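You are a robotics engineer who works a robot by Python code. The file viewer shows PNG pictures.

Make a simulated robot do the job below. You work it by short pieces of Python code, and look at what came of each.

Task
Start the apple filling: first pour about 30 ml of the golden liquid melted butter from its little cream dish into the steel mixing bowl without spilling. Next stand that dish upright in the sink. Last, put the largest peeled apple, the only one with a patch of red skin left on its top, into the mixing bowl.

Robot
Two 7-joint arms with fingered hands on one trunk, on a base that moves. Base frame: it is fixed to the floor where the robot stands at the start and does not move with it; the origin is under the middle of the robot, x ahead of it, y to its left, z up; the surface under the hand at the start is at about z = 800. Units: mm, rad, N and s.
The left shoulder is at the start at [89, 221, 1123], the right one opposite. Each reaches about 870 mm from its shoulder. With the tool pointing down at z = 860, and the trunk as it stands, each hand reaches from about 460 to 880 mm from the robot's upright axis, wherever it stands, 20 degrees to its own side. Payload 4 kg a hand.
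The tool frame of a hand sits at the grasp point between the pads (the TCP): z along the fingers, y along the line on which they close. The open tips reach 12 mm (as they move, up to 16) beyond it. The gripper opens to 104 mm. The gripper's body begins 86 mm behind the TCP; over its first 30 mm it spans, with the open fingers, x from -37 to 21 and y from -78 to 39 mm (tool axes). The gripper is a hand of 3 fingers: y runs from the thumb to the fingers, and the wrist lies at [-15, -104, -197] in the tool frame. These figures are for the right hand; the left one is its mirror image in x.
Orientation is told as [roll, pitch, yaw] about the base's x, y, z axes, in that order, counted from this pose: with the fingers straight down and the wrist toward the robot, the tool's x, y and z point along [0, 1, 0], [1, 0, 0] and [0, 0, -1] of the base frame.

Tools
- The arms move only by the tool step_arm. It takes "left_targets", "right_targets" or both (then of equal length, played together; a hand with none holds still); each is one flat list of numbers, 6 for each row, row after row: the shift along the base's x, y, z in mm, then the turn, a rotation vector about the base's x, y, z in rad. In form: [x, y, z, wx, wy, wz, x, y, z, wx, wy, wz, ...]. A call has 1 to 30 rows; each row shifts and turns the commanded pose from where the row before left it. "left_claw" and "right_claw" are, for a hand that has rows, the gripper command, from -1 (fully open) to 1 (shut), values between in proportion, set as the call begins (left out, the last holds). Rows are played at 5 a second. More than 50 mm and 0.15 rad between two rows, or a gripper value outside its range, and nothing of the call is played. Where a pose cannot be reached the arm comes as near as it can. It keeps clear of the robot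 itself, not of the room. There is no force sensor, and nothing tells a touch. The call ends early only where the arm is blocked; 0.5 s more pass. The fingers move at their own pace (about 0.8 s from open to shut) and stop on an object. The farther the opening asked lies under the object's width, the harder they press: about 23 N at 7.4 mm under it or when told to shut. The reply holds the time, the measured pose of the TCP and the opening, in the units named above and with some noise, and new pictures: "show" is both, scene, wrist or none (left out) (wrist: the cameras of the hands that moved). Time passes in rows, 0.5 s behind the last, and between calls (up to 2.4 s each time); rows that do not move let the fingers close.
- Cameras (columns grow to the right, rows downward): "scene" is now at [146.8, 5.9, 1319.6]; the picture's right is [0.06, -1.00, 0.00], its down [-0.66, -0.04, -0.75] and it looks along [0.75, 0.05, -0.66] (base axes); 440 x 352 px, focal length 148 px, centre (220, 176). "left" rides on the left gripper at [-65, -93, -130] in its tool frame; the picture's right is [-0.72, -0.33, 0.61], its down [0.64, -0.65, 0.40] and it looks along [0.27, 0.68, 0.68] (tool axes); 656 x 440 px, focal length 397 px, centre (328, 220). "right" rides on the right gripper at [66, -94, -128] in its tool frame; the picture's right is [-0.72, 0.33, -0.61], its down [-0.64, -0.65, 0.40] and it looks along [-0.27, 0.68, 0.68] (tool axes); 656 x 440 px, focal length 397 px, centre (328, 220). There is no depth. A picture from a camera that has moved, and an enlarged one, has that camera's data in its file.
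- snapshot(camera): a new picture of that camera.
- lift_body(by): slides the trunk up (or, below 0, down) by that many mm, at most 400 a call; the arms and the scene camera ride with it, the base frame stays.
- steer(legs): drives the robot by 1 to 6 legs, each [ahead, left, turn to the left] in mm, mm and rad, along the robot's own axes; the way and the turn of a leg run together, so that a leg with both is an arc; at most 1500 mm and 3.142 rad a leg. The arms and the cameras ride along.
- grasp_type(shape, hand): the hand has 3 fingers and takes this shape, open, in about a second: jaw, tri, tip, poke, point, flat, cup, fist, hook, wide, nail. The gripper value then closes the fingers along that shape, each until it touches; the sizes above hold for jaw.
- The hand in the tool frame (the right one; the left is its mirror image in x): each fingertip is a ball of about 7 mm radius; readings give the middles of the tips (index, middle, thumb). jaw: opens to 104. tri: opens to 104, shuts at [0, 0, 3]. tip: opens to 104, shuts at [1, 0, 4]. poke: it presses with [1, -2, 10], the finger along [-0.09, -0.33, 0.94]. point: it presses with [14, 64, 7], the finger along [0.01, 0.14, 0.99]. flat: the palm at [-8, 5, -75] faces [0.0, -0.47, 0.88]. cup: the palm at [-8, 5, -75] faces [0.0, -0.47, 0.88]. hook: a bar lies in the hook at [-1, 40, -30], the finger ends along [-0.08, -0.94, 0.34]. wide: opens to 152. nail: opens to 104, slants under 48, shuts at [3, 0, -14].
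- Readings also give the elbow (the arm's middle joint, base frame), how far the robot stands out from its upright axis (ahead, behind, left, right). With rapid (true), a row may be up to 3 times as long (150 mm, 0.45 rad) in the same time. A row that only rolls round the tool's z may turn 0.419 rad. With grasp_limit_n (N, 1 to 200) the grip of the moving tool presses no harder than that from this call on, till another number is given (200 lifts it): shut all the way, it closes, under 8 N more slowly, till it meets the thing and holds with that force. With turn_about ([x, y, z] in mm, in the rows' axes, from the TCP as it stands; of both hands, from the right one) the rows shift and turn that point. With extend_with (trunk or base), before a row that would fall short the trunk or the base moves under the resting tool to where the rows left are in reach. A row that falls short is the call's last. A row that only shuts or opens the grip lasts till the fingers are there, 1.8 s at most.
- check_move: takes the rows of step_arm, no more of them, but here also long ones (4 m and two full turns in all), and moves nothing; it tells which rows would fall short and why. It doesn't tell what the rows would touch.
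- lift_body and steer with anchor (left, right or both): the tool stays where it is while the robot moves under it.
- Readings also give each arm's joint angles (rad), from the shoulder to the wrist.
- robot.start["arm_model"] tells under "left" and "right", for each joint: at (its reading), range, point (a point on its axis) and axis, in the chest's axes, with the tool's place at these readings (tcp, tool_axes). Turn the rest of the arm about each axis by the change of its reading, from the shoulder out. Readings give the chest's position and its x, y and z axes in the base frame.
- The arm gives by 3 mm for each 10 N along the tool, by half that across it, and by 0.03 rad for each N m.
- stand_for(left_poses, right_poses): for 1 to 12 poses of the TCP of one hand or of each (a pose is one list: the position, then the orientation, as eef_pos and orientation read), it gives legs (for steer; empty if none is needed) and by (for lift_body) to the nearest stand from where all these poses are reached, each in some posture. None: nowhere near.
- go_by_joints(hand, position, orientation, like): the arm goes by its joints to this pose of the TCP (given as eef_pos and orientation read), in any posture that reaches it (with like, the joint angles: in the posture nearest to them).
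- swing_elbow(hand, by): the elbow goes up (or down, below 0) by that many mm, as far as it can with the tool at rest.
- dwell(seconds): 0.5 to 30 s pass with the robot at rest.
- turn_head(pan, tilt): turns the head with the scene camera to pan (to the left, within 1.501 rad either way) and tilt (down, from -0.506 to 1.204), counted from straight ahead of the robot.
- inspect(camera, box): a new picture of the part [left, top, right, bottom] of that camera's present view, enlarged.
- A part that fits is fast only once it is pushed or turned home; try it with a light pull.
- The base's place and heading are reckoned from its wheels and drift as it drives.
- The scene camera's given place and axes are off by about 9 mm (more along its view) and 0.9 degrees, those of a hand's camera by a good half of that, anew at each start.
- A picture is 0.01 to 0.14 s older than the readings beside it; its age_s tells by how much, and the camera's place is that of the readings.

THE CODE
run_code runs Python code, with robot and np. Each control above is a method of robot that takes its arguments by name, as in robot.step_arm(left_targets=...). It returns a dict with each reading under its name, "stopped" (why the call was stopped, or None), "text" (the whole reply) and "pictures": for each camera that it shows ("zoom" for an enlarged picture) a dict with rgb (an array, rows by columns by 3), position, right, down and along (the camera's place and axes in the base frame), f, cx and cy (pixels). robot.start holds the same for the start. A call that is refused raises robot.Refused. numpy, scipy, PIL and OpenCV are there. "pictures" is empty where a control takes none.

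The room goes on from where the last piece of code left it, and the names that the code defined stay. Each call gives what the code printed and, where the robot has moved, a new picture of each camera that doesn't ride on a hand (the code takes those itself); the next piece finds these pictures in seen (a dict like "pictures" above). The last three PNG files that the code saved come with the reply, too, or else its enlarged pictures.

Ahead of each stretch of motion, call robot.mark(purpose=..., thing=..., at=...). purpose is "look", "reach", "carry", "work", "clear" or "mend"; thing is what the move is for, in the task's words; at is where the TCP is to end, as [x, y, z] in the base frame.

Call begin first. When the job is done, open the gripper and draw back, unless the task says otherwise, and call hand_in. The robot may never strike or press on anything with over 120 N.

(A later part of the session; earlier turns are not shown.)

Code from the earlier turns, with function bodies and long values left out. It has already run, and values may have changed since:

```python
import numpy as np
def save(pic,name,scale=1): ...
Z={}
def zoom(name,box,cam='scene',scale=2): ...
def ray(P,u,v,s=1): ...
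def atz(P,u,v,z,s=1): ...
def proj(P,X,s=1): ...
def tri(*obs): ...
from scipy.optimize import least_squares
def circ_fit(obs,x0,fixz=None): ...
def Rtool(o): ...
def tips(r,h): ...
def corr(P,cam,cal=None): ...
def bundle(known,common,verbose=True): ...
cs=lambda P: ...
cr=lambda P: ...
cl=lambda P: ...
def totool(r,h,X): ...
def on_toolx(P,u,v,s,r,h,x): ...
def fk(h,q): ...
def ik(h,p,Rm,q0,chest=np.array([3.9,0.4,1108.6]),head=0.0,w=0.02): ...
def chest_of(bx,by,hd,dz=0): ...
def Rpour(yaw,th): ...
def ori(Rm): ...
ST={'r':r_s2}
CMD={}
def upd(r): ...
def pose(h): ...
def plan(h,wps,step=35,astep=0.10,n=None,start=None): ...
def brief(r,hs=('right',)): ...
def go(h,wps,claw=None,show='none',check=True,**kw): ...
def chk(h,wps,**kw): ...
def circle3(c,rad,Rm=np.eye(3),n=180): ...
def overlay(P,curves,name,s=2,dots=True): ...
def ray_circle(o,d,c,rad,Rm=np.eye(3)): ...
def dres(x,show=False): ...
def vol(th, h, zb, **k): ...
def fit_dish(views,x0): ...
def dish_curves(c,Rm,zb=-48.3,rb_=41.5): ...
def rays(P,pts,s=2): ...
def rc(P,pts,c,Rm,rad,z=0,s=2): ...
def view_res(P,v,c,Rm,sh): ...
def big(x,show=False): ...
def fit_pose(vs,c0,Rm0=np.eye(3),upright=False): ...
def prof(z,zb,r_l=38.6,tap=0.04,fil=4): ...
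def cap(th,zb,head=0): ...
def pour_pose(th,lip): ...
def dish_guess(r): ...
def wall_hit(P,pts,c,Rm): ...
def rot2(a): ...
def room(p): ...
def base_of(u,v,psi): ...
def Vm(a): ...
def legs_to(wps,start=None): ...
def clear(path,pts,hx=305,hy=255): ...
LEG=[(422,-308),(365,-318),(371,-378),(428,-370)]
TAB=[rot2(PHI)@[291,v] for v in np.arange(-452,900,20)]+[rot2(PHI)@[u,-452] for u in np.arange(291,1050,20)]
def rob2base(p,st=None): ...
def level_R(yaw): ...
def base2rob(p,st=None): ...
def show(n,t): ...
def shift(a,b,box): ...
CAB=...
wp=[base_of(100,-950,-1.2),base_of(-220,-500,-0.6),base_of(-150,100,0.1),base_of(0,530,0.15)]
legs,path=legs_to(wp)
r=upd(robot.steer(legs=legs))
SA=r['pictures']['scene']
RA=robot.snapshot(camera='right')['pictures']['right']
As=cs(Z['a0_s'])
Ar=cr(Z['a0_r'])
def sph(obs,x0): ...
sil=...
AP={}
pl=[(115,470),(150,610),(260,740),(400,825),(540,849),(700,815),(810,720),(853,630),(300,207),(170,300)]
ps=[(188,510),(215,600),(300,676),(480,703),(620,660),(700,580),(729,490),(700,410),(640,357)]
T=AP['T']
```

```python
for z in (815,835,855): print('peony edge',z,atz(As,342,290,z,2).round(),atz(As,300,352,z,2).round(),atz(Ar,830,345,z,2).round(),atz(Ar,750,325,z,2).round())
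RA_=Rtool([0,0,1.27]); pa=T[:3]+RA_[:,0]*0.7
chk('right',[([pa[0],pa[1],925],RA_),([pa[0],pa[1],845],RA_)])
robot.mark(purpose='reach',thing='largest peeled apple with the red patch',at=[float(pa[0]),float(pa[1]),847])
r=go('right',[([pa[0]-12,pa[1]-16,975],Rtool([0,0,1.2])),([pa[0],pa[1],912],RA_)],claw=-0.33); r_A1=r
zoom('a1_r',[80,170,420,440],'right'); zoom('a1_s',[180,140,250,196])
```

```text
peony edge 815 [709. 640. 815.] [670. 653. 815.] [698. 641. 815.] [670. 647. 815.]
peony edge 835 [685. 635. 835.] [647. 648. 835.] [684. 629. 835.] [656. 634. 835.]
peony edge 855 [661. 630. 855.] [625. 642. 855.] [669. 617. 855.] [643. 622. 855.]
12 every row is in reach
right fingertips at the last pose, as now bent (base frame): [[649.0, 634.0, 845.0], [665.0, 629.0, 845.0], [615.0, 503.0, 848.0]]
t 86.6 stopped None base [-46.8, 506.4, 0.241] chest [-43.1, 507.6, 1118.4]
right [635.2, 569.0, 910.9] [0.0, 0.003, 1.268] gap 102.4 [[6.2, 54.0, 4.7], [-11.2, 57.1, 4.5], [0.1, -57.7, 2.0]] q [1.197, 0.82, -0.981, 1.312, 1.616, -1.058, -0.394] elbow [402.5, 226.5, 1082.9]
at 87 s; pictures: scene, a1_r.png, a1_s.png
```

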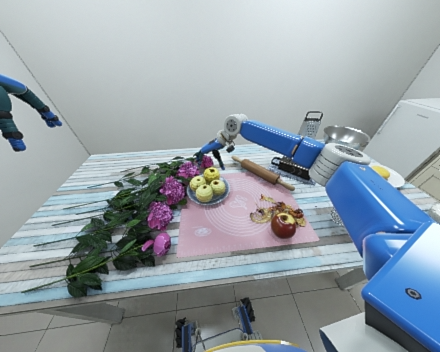

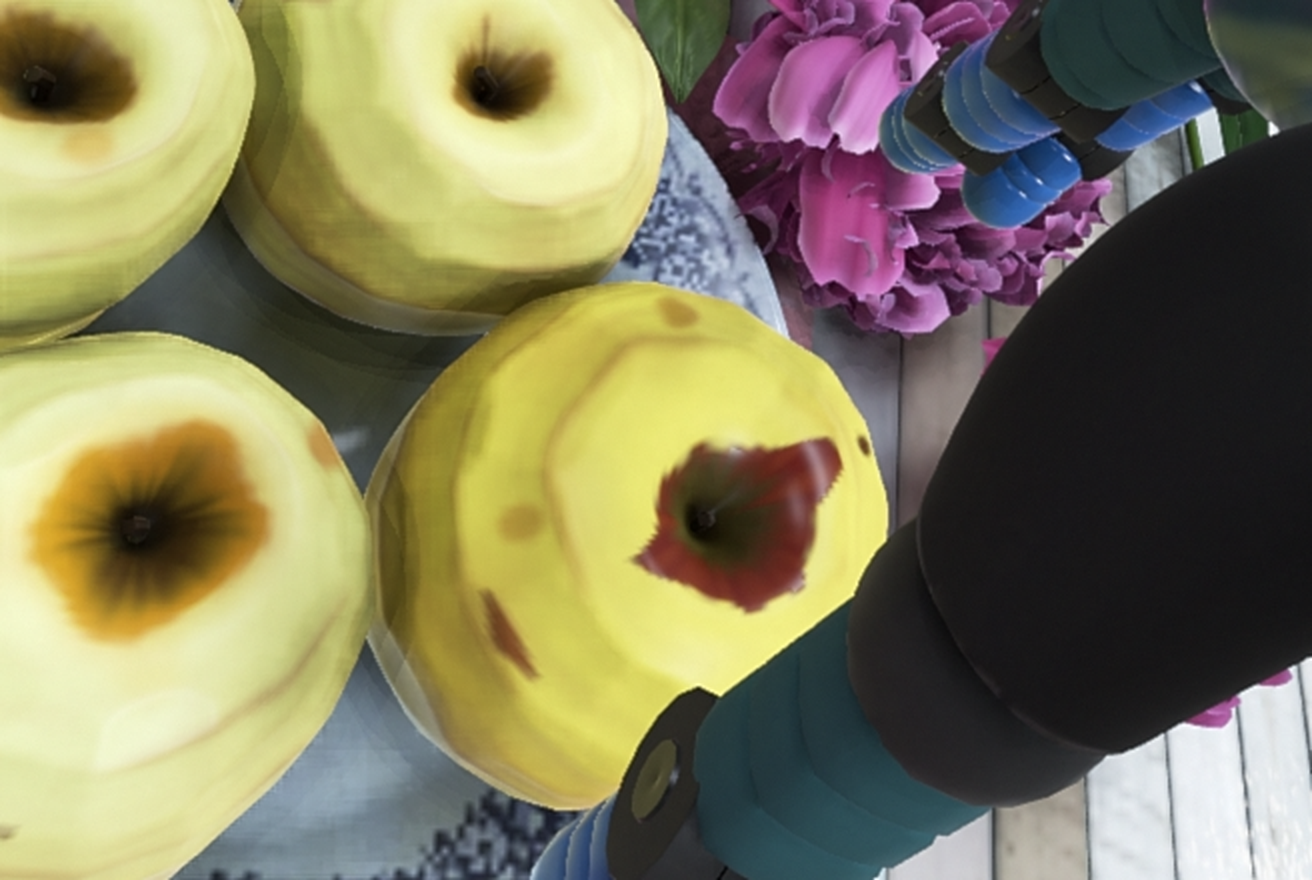

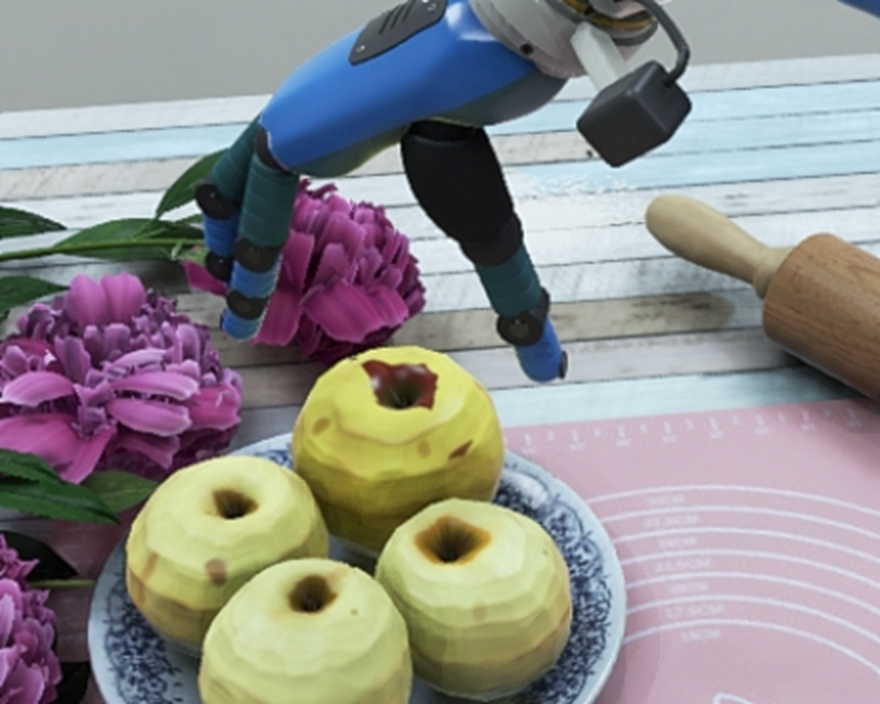

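```python
Ar1=cr(Z['a1_r'])
t1=[(365,500),(400,425),(450,365),(520,305),(600,283),(680,287),(760,322),(830,375),(870,450),(888,520),(570,810),(500,785),(430,740),(385,675)]
for obs in ([(Ar1,t1),(Ar,sil['T'][1])],[(Ar1,t1),(Ar,sil['T'][1]),(As,sil['T'][0])]):
    T2,e=sph(obs,T); print(T2.round(1),e,totool(r_A1,'right',T2[:3]))
print('spot',tri((Ar1,508,630,2),(Ar,735,550,2)),tri((Ar1,508,630,2),(As,561,338,2)))
print('petal tip',tri((Ar1,868,296,2),(Ar,800,328,2)),tri((Ar1,868,296,2),(cs(Z['a1_s']),238,405,2)))
print('petal2',tri((Ar1,830,148,2),(Ar,765,240,2)))
RA_=Rtool([0,0,1.27]); tp=np.array([T2[0],T2[1],847])+np.array(r_A1['right_fingertips'])@RA_.T; print(tp)
overlay(Ar1,[circle3(t_,8,n=30) for t_ in tp],'ov.png')
```

```text
[641.2 571.3 841.1  41.6] [ 0.3 -0.5 -1.   0.6  0.3 -0.1 -0.8  0.5  0.7  1.7  0.5 -0.1  0.4  0.2
  0.4 -0.4  0.4 -0.8 -0.3  0.1 -0.7 -0.4 -0.5 -1.5  0.1  0.7] [-5.032  4.204 69.824]
[638.  568.6 847.8  40.6] [-0.3 -0.9 -1.2  0.4  0.2 -0.1 -0.7  0.6  0.7  1.6 -0.3 -0.9 -0.5 -0.6
  1.5  0.5  0.8 -0.7 -0.6 -0.4 -1.2 -0.7 -0.5 -1.2  0.9  1.8 -0.1 -0.3
  0.2  0.2  0.5  1.1 -0.1  0.3  0.7 -0.5] [-2.81   0.618 63.102]
spot (array([618.114, 547.301, 859.456]), [0.6, 0.6]) (array([614.562, 543.853, 869.91 ]), [0.5, 0.5])
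petal tip (array([787.137, 737.692, 675.884]), [1.9, 1.9]) (array([686.638, 638.451, 832.131]), [0.9, 0.9])
petal2 (array([664.197, 660.565, 844.401]), [0.6, 0.6])
[[648.087 621.984 842.3  ]
 [665.624 619.789 842.5  ]
 [620.819 513.492 845.   ]]
at 87 s; pictures: ov.png
```

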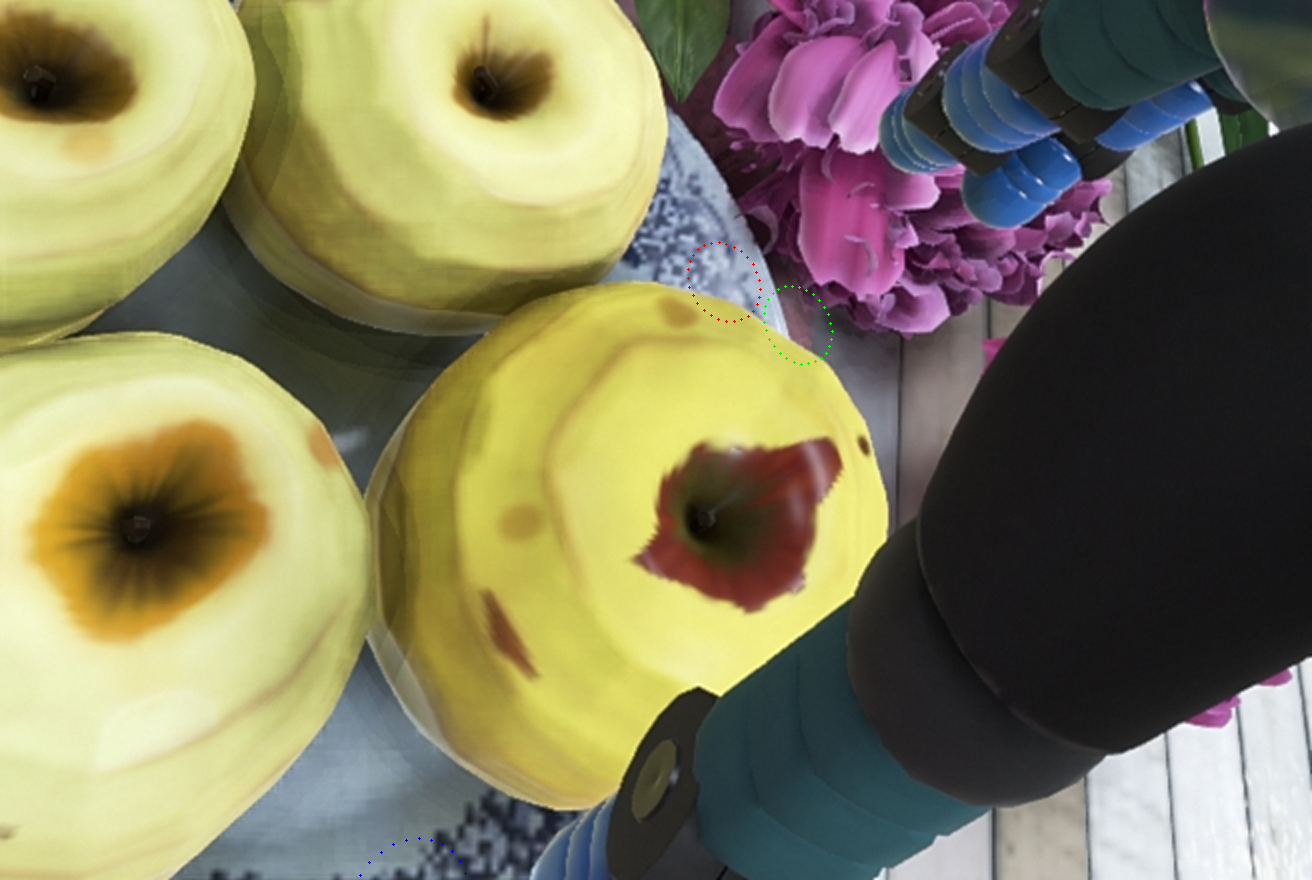

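```python
pa=T2[:3]+RA_[:,0]*0.7
robot.mark(purpose='reach',thing='largest peeled apple with the red patch',at=[float(pa[0]),float(pa[1]),846])
r=go('right',[([pa[0]+0.5,pa[1]-0.5,846],RA_)],step=18); r_A2=r
zoom('a2_r',[140,170,440,420],'right'); zoom('a2_s',[186,152,240,195])
```

```text
t 88.2 stopped None base [-46.8, 506.4, 0.241] chest [-43.6, 508.1, 1111.8]
right [636.7, 568.7, 845.7] [0.0, 0.003, 1.268] gap 102.4 [[6.2, 54.0, 4.7], [-11.2, 57.1, 4.5], [0.1, -57.7, 2.0]] q [1.115, 0.771, -0.993, 1.276, 1.569, -0.986, -0.442] elbow [396.8, 229.6, 1047.6]
at 88 s; pictures: scene, a2_r.png, a2_s.png
```

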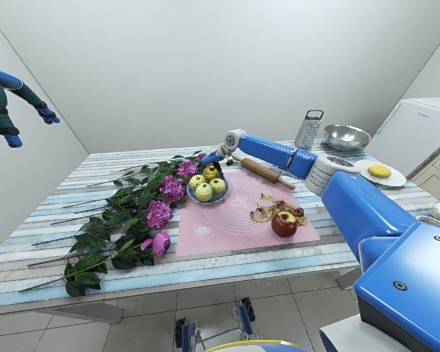

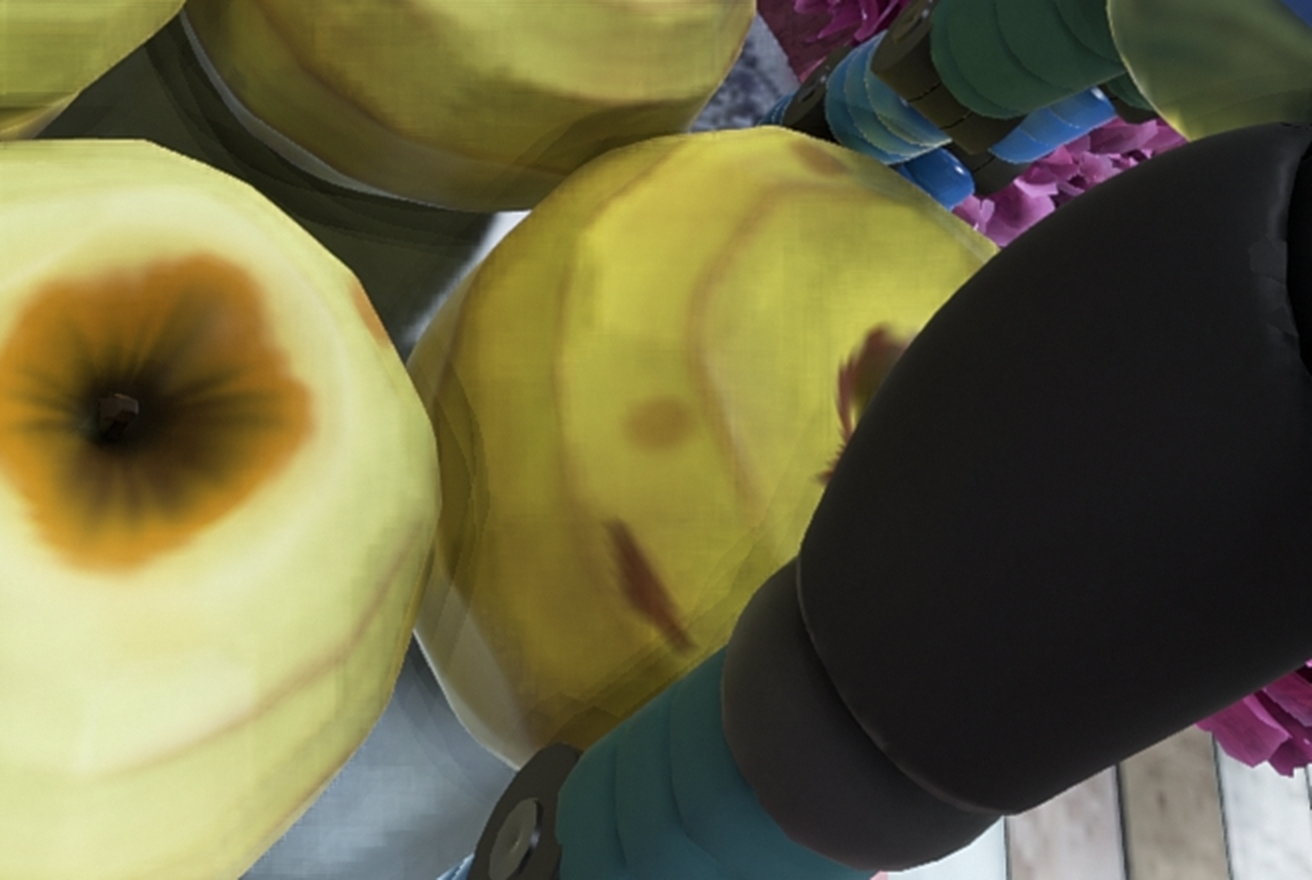

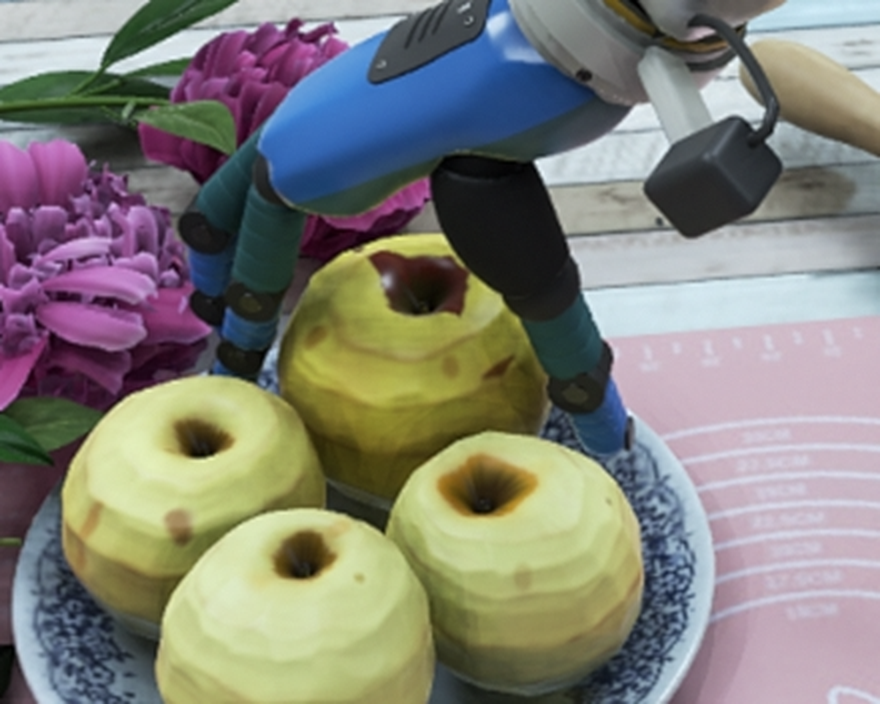

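```python
Ar2=cr(Z['a2_r']); As2=cs(Z['a2_s'])
t2=[(410,360),(465,275),(530,210),(590,160),(680,134),(780,126),(860,155),(930,197),(995,245),(420,650),(470,735),(515,770)]
ts=[(278,370),(290,320),(325,268),(380,238),(430,232),(550,400),(540,430),(330,485)]
for obs in ([(Ar2,t2),(Ar1,t1),(Ar,sil['T'][1])],[(Ar2,t2),(Ar1,t1),(Ar,sil['T'][1]),(As,sil['T'][0]),(As2,ts)]):
    T3,e=sph(obs,T); print(T3.round(1),np.std(e).round(2),totool(r_A2,'right',T3[:3]))
for n,o in [('spot',[(Ar2,648,585),(Ar1,508,630),(Ar,735,550)]),('dot',[(Ar2,660,422),(Ar1,520,521),(Ar,717,498)])]:
    print(n,tri(*[(*q,2) for q in o]))
print('stem',tri((Ar1,702,518,2),(Ar,802,468,2),(As2,424,303,2),(As,499,285,2)))
```

```text
[641.9 571.3 840.6  41.6] 0.83 [-4.154  4.084  5.083]
[639.4 568.9 846.1  40.7] 0.91 [-2.534  1.041 -0.387]
spot (array([616.416, 545.134, 865.41 ]), [2.1, 0.3, 2.0])
dot (array([612.772, 558.708, 868.865]), [2.0, 0.1, 1.8])
stem (array([635.943, 565.374, 875.721]), [0.7, 1.6, 0.2, 1.8])
at 88 s; pictures: none, as the robot has not moved
```

```python
p,Rq=CMD['right']
r=go('right',[(p+[2.6,-0.3,-4],Rq)],n=2)
r=upd(robot.step_arm(right_targets=[0]*12,right_claw=1,grasp_limit_n=16)); brief(r)
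r=upd(robot.step_arm(right_targets=[0]*6)) if r['right_finger_gap']>86 else r
brief(r); r_A3=r
zoom('a3_r',[140,170,440,420],'right')
```

```text
t 88.8 stopped None base [-46.8, 506.4, 0.241] chest [-43.6, 508.1, 1111.8]
right [639.1, 567.9, 841.4] [0.0, 0.003, 1.266] gap 102.4 [[6.2, 54.0, 4.7], [-11.2, 57.1, 4.5], [0.1, -57.7, 2.0]] q [1.114, 0.763, -0.991, 1.253, 1.574, -0.984, -0.459] elbow [395.6, 232.5, 1048.9]
t 90.1 stopped None base [-46.8, 506.4, 0.241] chest [-43.7, 508.2, 1111.8]
right [638.9, 568.0, 841.5] [-0.002, 0.003, 1.266] gap 89.8 [[6.2, 51.8, 5.2], [-11.0, 42.5, 4.3], [0.2, -56.1, 2.4]] q [1.114, 0.763, -0.991, 1.253, 1.573, -0.984, -0.459] elbow [395.6, 232.5, 1048.9]
t 90.9 stopped None base [-46.8, 506.4, 0.241] chest [-44.2, 509.0, 1109.9]
right [638.3, 569.3, 842.5] [-0.002, 0.002, 1.268] gap 87.2 [[6.0, 48.6, 5.0], [-11.2, 39.4, 3.4], [0.8, -47.4, 5.4]] q [1.114, 0.763, -0.99, 1.255, 1.574, -0.984, -0.457] elbow [395.6, 232.5, 1048.9]
at 91 s; pictures: scene, a3_r.png
```

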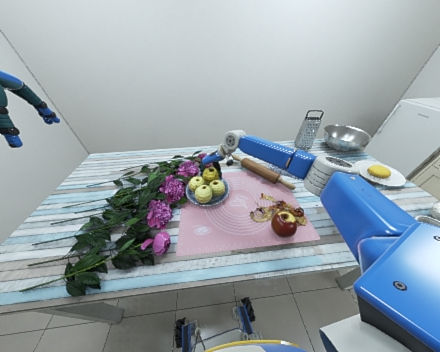

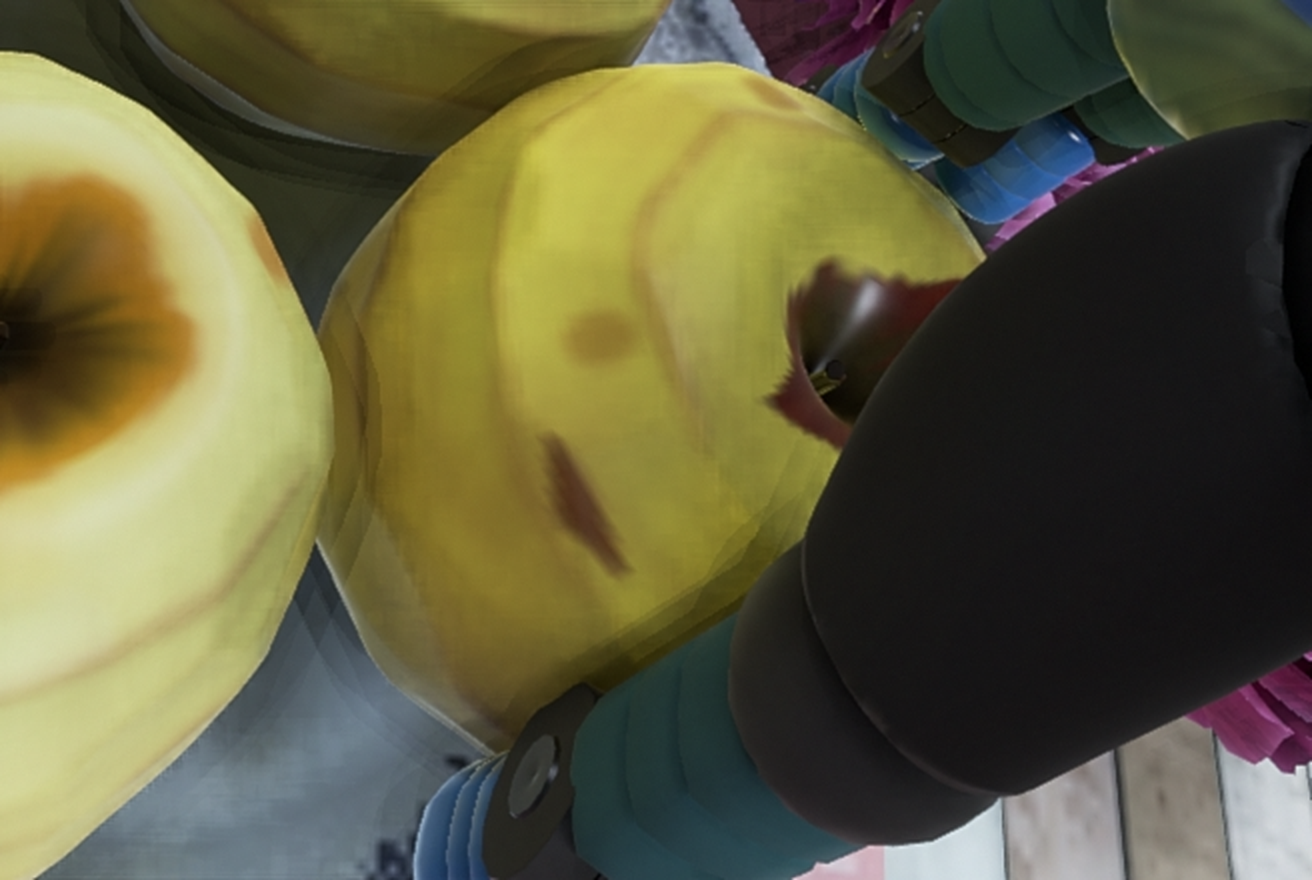

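```python
def sph_fixed(obs,x0,R_=40.7):
    def res(x):
        out=[]
        for P,pts in obs:
            o,d=rays(P,pts); w=x[:3]-o; out.append(np.linalg.norm(w-d*(d@w)[:,None],axis=1)-R_)
        return np.concatenate(out)
    f=least_squares(res,x0); return f.x,np.round(f.fun,1)
zoom('a3b_r',[140,170,440,420],'right'); zoom('a3_s',[186,152,240,195])
t3=[(320,330),(340,275),(420,175),(520,97),(620,68),(730,63),(810,92),(890,150),(950,200),(985,255),(325,565),(380,670),(440,720),(490,752)]
X3,e=sph_fixed([(cr(Z['a3_r']),t3)],T3[:3]); print(X3,totool(r_A3,'right',X3),e)
X2,e=sph_fixed([(Ar2,t2)],T3[:3]); print('before',X2,totool(r_A2,'right',X2),totool(r_A3,'right',X2))
print('dot pred',proj(cr(Z['a3_r']),tri((Ar2,660,422,2),(Ar1,520,521,2))[0],2),'seen (602,338)')
```

```text
[631.081 574.605 843.362] [ 8.47   2.909 -0.884] [-0.1  0.  -0.7  0.1  0.1  0.8  0.2 -0.8  0.1  0.   0.1  0.5 -0.1 -0.2]
before [640.687 568.682 845.024] [-3.811  1.174  0.673] [-2.467  0.117 -2.519]
dot pred [[654.675 428.865]] seen (602,338)
at 94 s; pictures: a3b_r.png, a3_s.png
```

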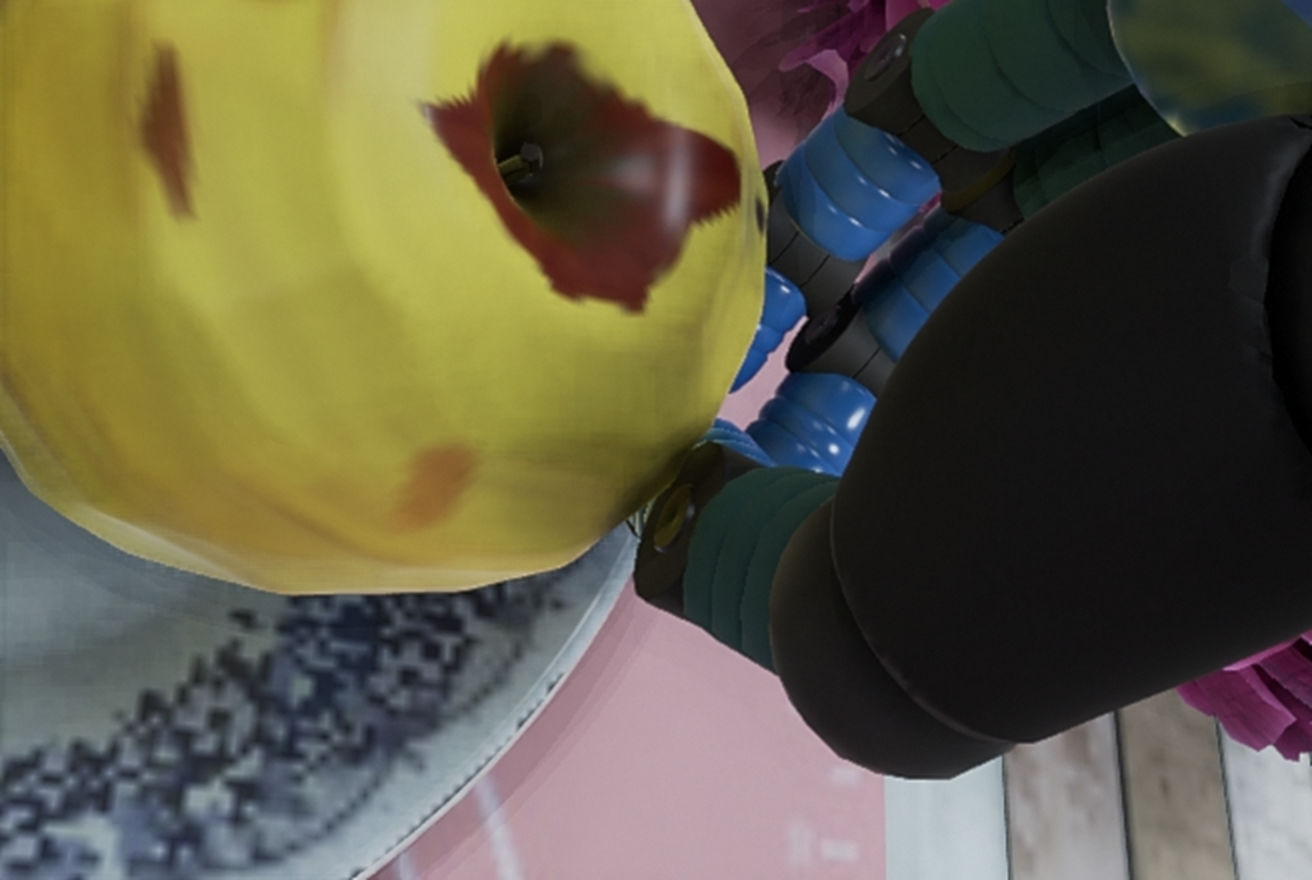

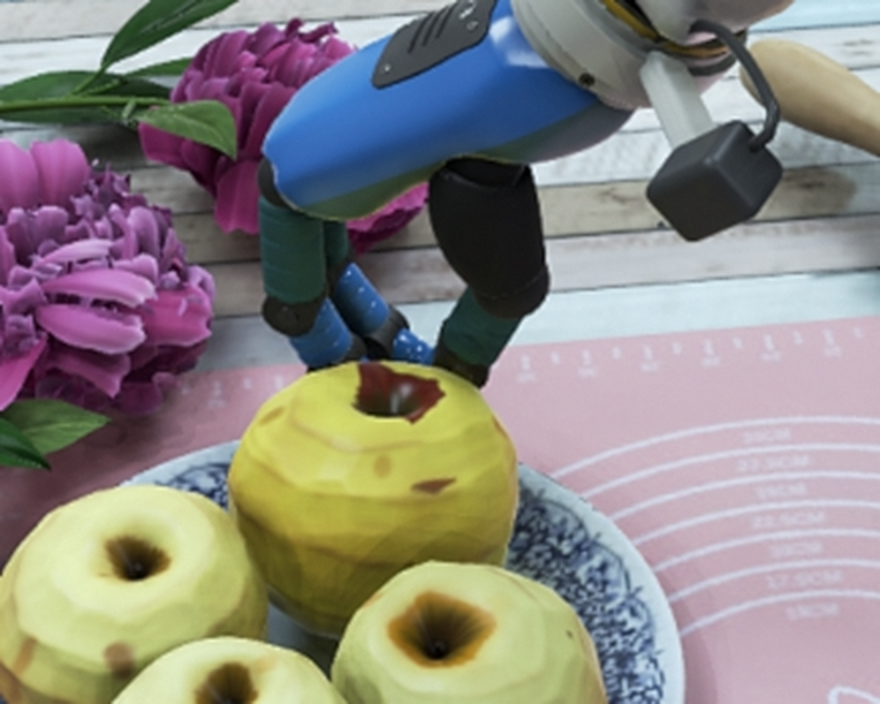

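```python
zoom('a4_s',[172,156,242,212]); 
r=robot.snapshot(camera='right'); RA4=r['pictures']['right']; save(RA4,'ra4.png',2)
print({k:v for k,v in r.items() if k not in('pictures',)})
LA4=robot.snapshot(camera='left')['pictures']['left']; save(LA4,'la4.png',2)
```

```text
{'stopped': None, 'text': 'taken', 'taken': ''}
at 94 s; pictures: a4_s.png, ra4.png, la4.png
```

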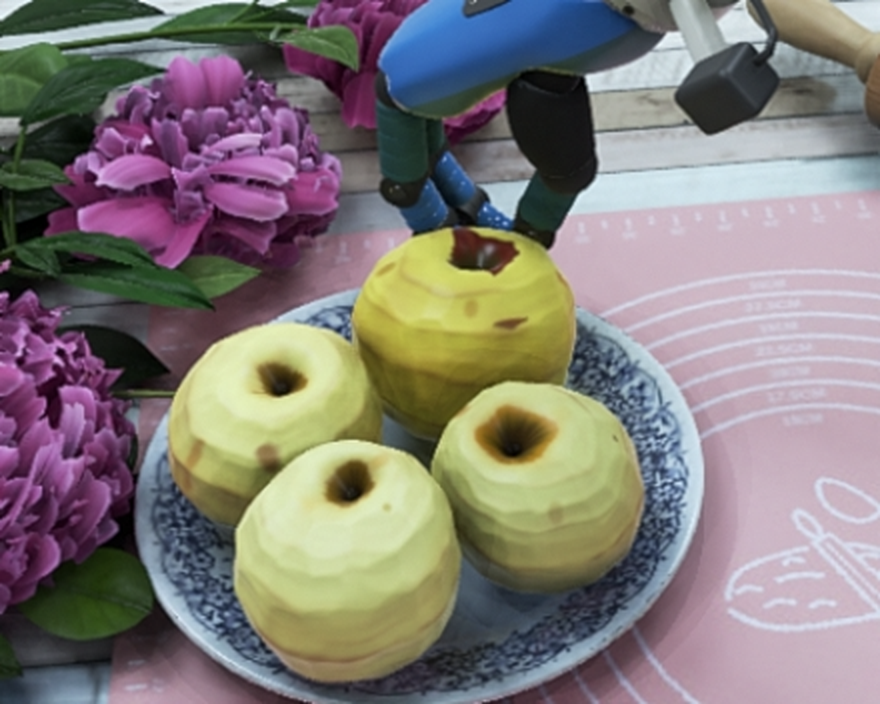

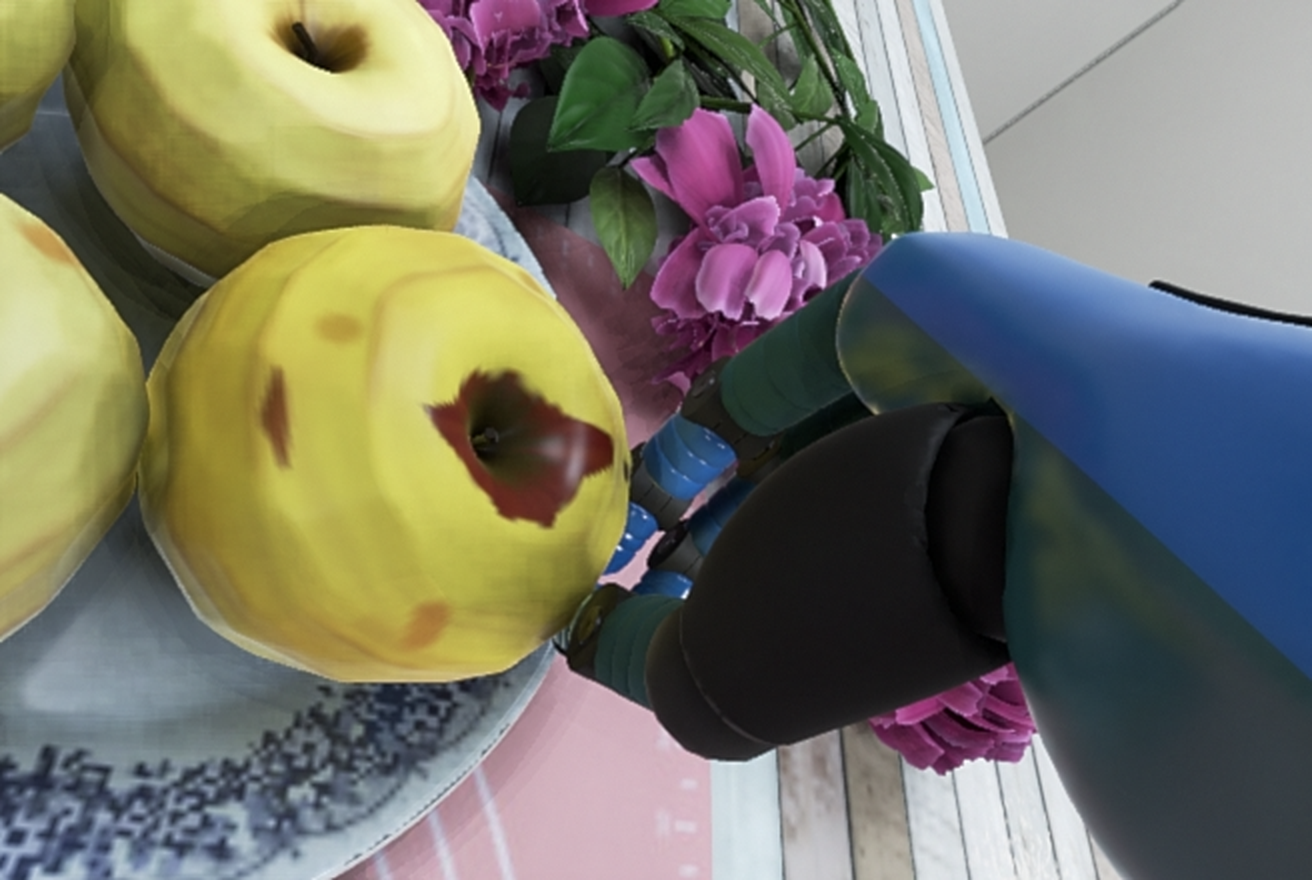

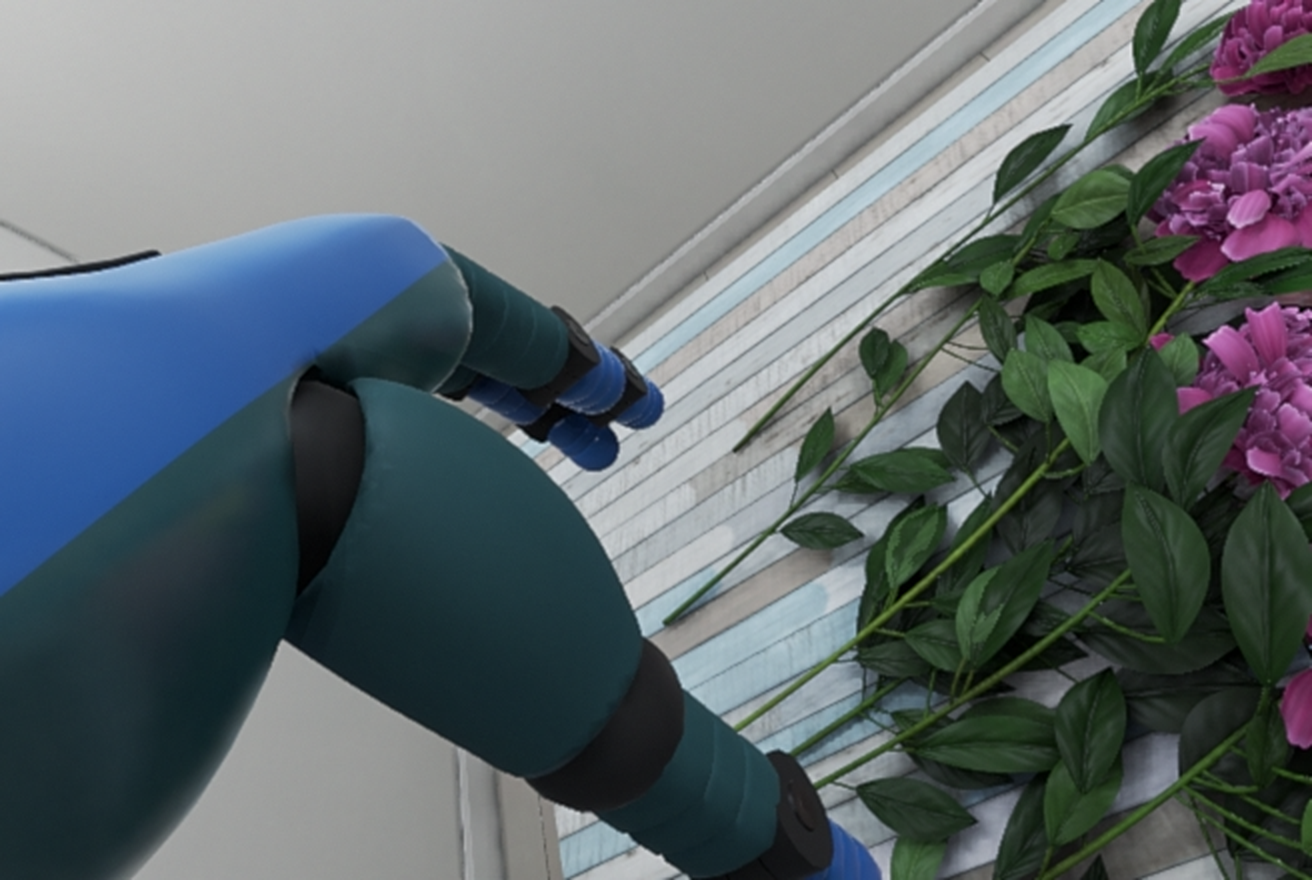

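```python
As4=cs(Z['a4_s']); Ar4=cr(RA4)
ps4=[(135,510),(160,607),(250,683),(480,700),(600,650),(680,560),(705,465),(680,380),(610,322),(320,300)]
print('plate before',circ_fit([(As,ps,2)],[600,590,820,105],822)[0][[0,1,3]],'after',circ_fit([(As4,ps4,2)],[600,590,820,105],822)[0][[0,1,3]])
for n,a,b,z in [('N1 stem',(550,432),(512,440),868),('N2 stem',(335,395),(283,381),868),('N3 stem',(411,484),(349,486),880),('N2 spot',(317,460),(266,457),865),('N1 spot',(582,500),(556,514),862),('T stem',(499,285),(484,260),876),('T spot',(561,338),(510,323),870),('mat logo',(835,600),(838,495),802)]:
    X0_,X1_=atz(As,*a,z,2),atz(As4,*b,z,2); print(n,X0_.round(1),(X1_-X0_).round(1),np.linalg.norm(X1_-X0_).round(1))
t4r=[(148,378),(175,325),(230,272),(300,235),(390,225),(470,238),(540,280),(595,360),(625,440),(628,510),(590,600),(510,668),(420,682),(330,680),(240,650),(185,600),(145,520)]
t4s=[(352,320),(368,275),(410,238),(460,227),(520,233),(560,270),(576,320),(568,375),(395,415)]
T4,e=sph([(Ar4,t4r),(As4,t4s)],[590,585,846,40]); print(T4,e)
```

```text
plate before [584.555 581.619  98.945] after [542.531 592.562  99.848]
N1 stem [567.2 546.1 868. ] [-52.8  10.9   0. ] 53.9
N2 stem [587.1 623.  868. ] [-45.1  12.1   0. ] 46.7
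N3 stem [531.1 590.2 880. ] [-46.2  15.1   0. ] 48.6
N2 spot [557.6 626.2 865. ] [-47.   10.6   0. ] 48.2
N1 spot [540.4 534.8 862. ] [-52.1   7.5   0. ] 52.6
T stem [637.6 566.8 876. ] [-44.8   3.1   0. ] 44.9
T spot [614.2 543.3 870. ] [-47.3  16.5   0. ] 50.1
mat logo [546.9 445.2 802. ] [-0.  -0.7  0. ] 0.7
[586.685 577.786 846.627  40.012] [ 0.3  0.6  0.3  0.5 -0.1  0.2 -0.2 -1.7 -0.4  1.1  1.8  1.5 -1.2 -1.1
 -0.1 -0.1 -0.2  1.   0.7 -0.6 -2.1  0.6  0.5 -0.2 -0.1 -0.9]
at 94 s; pictures: none, as the robot has not moved
```

```python
PC=np.array([542.5,592.6]); dvec=np.array([42.0,-11.5]); dvec/=np.linalg.norm(dvec)
RP=Rpour(1.43,0.21); mid_t=np.array([-5.5,0,3.5])
def push_tcp(s,z=819.5): return np.array([*(PC-dvec*(97.5-s)),z])-RP@mid_t
tt=np.array([[6,42,3.5],[-11,42,4],[0,-43,3]])
print(push_tcp(-14),push_tcp(-14)+tt@RP.T)
zoom('a4_w',[160,170,250,242])
overlay(cs(Z['a4_w']),[circle3(q,8,n=30) for q in push_tcp(-14)+tt@RP.T]+[circle3([*PC,822],99.5)]+[circle3(q,8,n=30) for q in (push_tcp(41)+tt@RP.T)[1:]],'ov.png')
p,Rq=CMD['right']
wps=[(p+[6,-2,45],Rq),(p+[-10,2,95],Rq),(push_tcp(-5,935),RP),(push_tcp(-16,880),RP),(push_tcp(-14),RP)]
chk('right',wps+[(push_tcp(41),RP)])
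q=np.array(ST['r']['right_joint angles'])
for w in wps:
    q,e,ea,mg,pts=ik('right',w[0],w[1],q,np.array(ST['r']['chest position']),0.241); print(q.round(2),round(e,1),round(mg,2),pts[3].round(),pts[5].round())
```

```text
[428.91  622.903 821.777] [[429.716 665.209 817.103]
 [446.281 662.861 820.158]
 [423.495 580.241 818.842]]
16 every row is in reach
right fingertips at the last pose, as now bent (base frame): [[478.0, 621.0, 817.0], [493.0, 609.0, 819.0], [481.0, 600.0, 819.0]]
[ 1.15  0.76 -0.91  1.22  1.57 -1.09 -0.47] 0.0 0.92 [ 398.  240. 1059.] [ 630.  462. 1084.]
[ 1.22  0.82 -0.93  1.32  1.61 -1.13 -0.37] 0.0 0.88 [ 401.  230. 1087.] [ 614.  466. 1134.]
[ 1.26  0.94 -1.09  2.11  1.21 -1.06  0.23] 0.0 0.4 [ 393.  200. 1109.] [ 397.  521. 1133.]
[ 1.17  0.9  -1.16  2.13  1.05 -1.01  0.28] 0.0 0.39 [ 390.  202. 1077.] [ 386.  524. 1078.]
[ 1.03  0.85 -1.19  2.07  0.91 -0.97  0.25] 0.0 0.44 [ 379.  202. 1032.] [ 388.  523. 1018.]
at 94 s; pictures: scene, a4_w.png, ov.png
```

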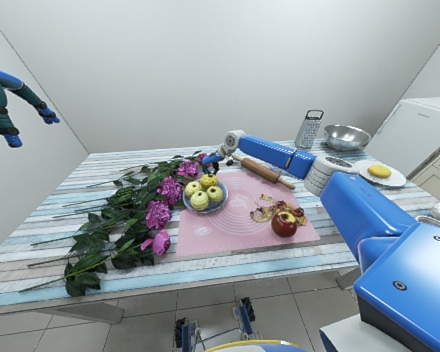

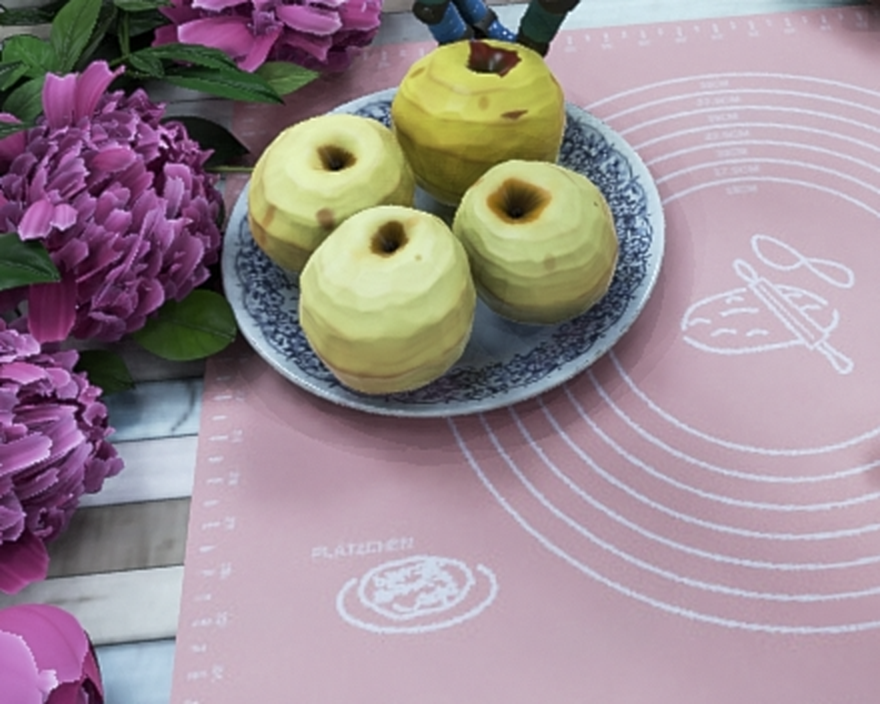

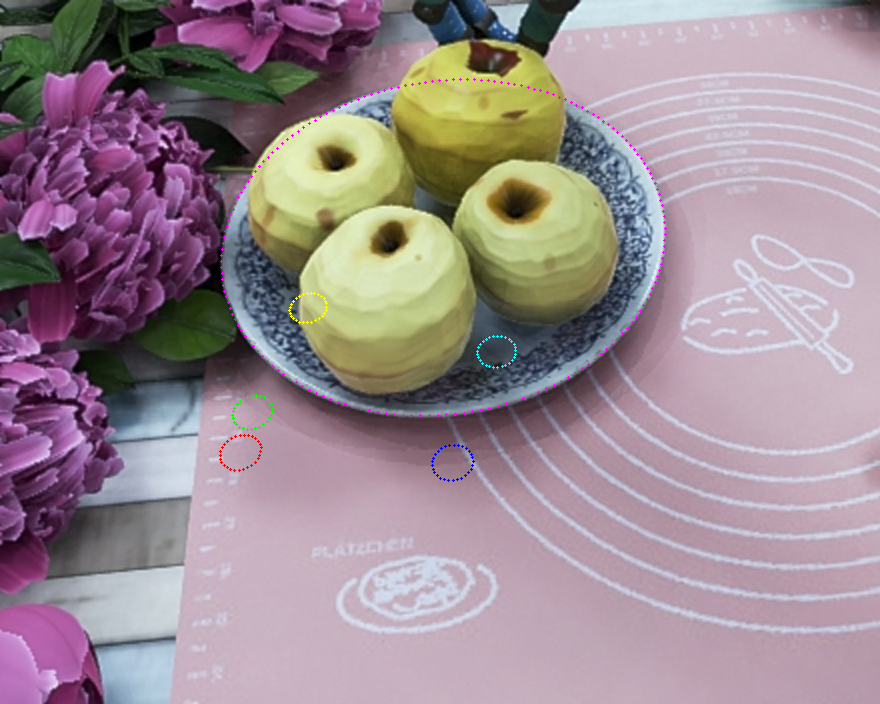

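```python
robot.mark(purpose='mend',thing='plate of peeled apples, back to its place',at=[float(v) for v in push_tcp(41)])
r=go('right',wps[:-1]+[(push_tcp(-14,821),RP)],claw=0.08,step=26,show='wrist'); r_M1=r
save(r['pictures']['right'],'m1.png',2); zoom('m1_s',[160,170,250,242])
print(tips(r,'right'))
```

```text
t 98.3 stopped None base [-46.8, 506.4, 0.241] chest [-43.0, 508.7, 1107.1]
right [427.4, 622.8, 823.0] [-0.211, 0.004, 1.428] gap 71.3 [[6.3, 40.6, 3.6], [-11.3, 41.5, 3.9], [-0.1, -42.7, 2.6]] q [1.054, 0.852, -1.192, 2.091, 0.906, -0.981, 0.272] elbow [383.1, 202.3, 1036.8]
[[427.824 663.737 817.998]
 [445.05  662.183 821.387]
 [421.958 580.434 820.649]]
at 98 s; pictures: scene, m1.png, m1_s.png
```

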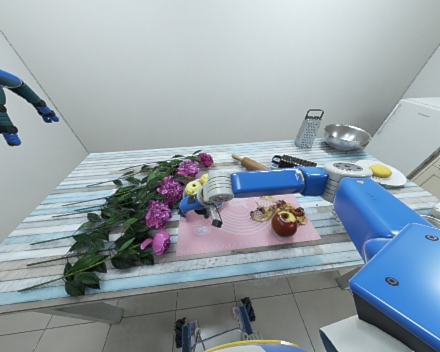

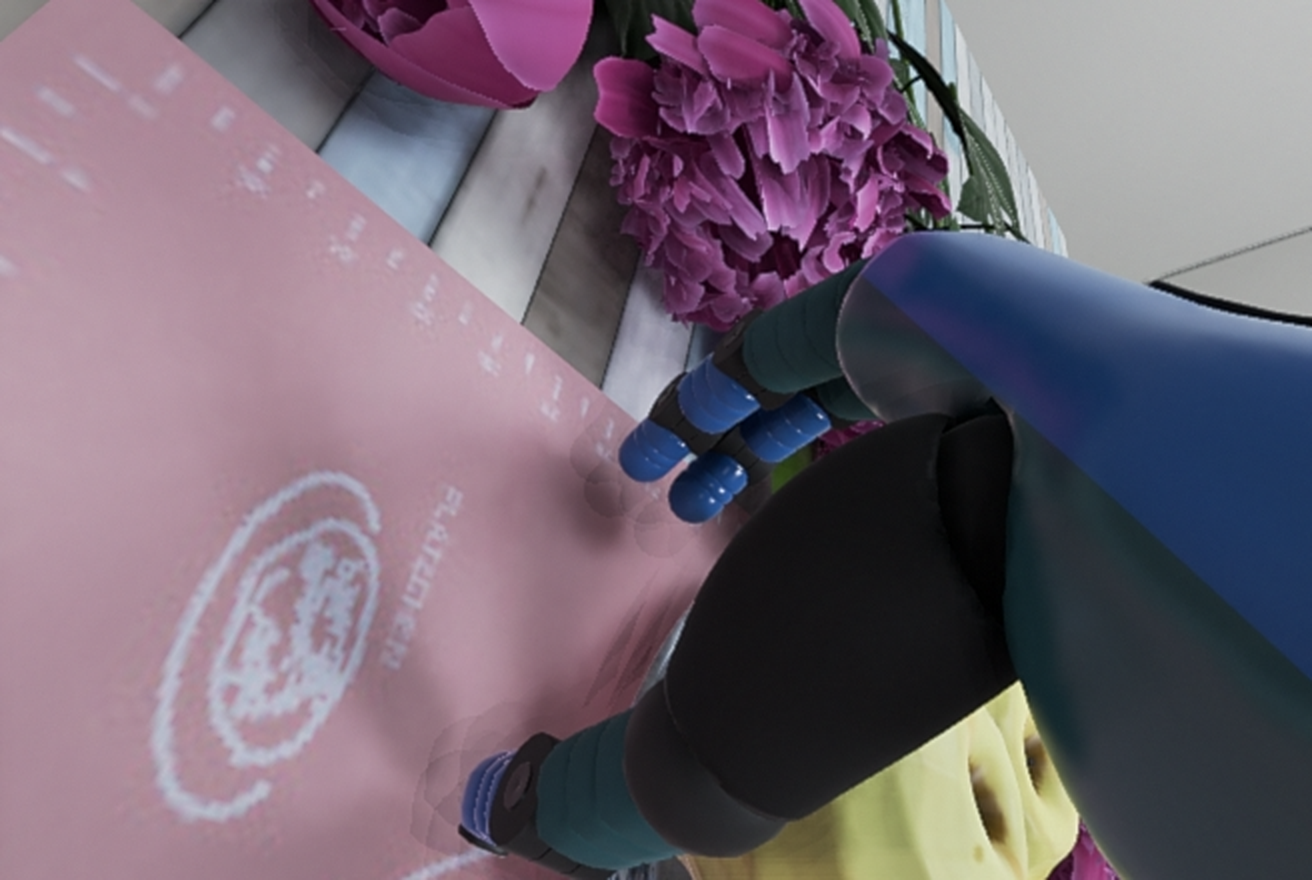

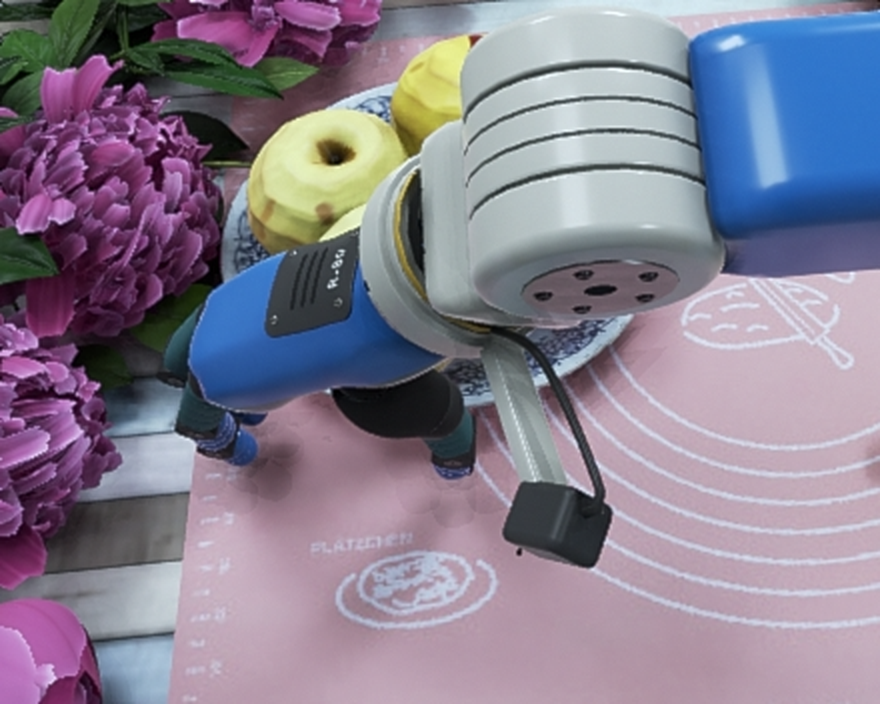

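```python
r=go('right',[(push_tcp(-6,818.5),RP),(push_tcp(41,818),RP)],n=11); r_M2=r
zoom('m2_s',[160,156,250,228]); print(tips(r,'right'))
overlay(cs(Z['m2_s']),[circle3([584.5,581.6,822],99.2),circle3([*PC,822],99.5)],'ov.png')
```

```text
t 100.8 stopped None base [-46.8, 506.4, 0.241] chest [-43.4, 508.8, 1107.1]
right [480.5, 609.2, 818.4] [-0.209, 0.004, 1.428] gap 70.2 [[6.3, 40.6, 3.6], [-11.3, 41.5, 3.9], [-0.1, -44.1, 2.7]] q [1.068, 0.888, -1.185, 1.946, 1.042, -0.883, 0.094] elbow [381.4, 196.1, 1043.1]
[[480.914 650.138 813.409]
 [498.148 648.583 816.763]
 [474.874 565.445 815.956]]
at 101 s; pictures: scene, m2_s.png, ov.png
```

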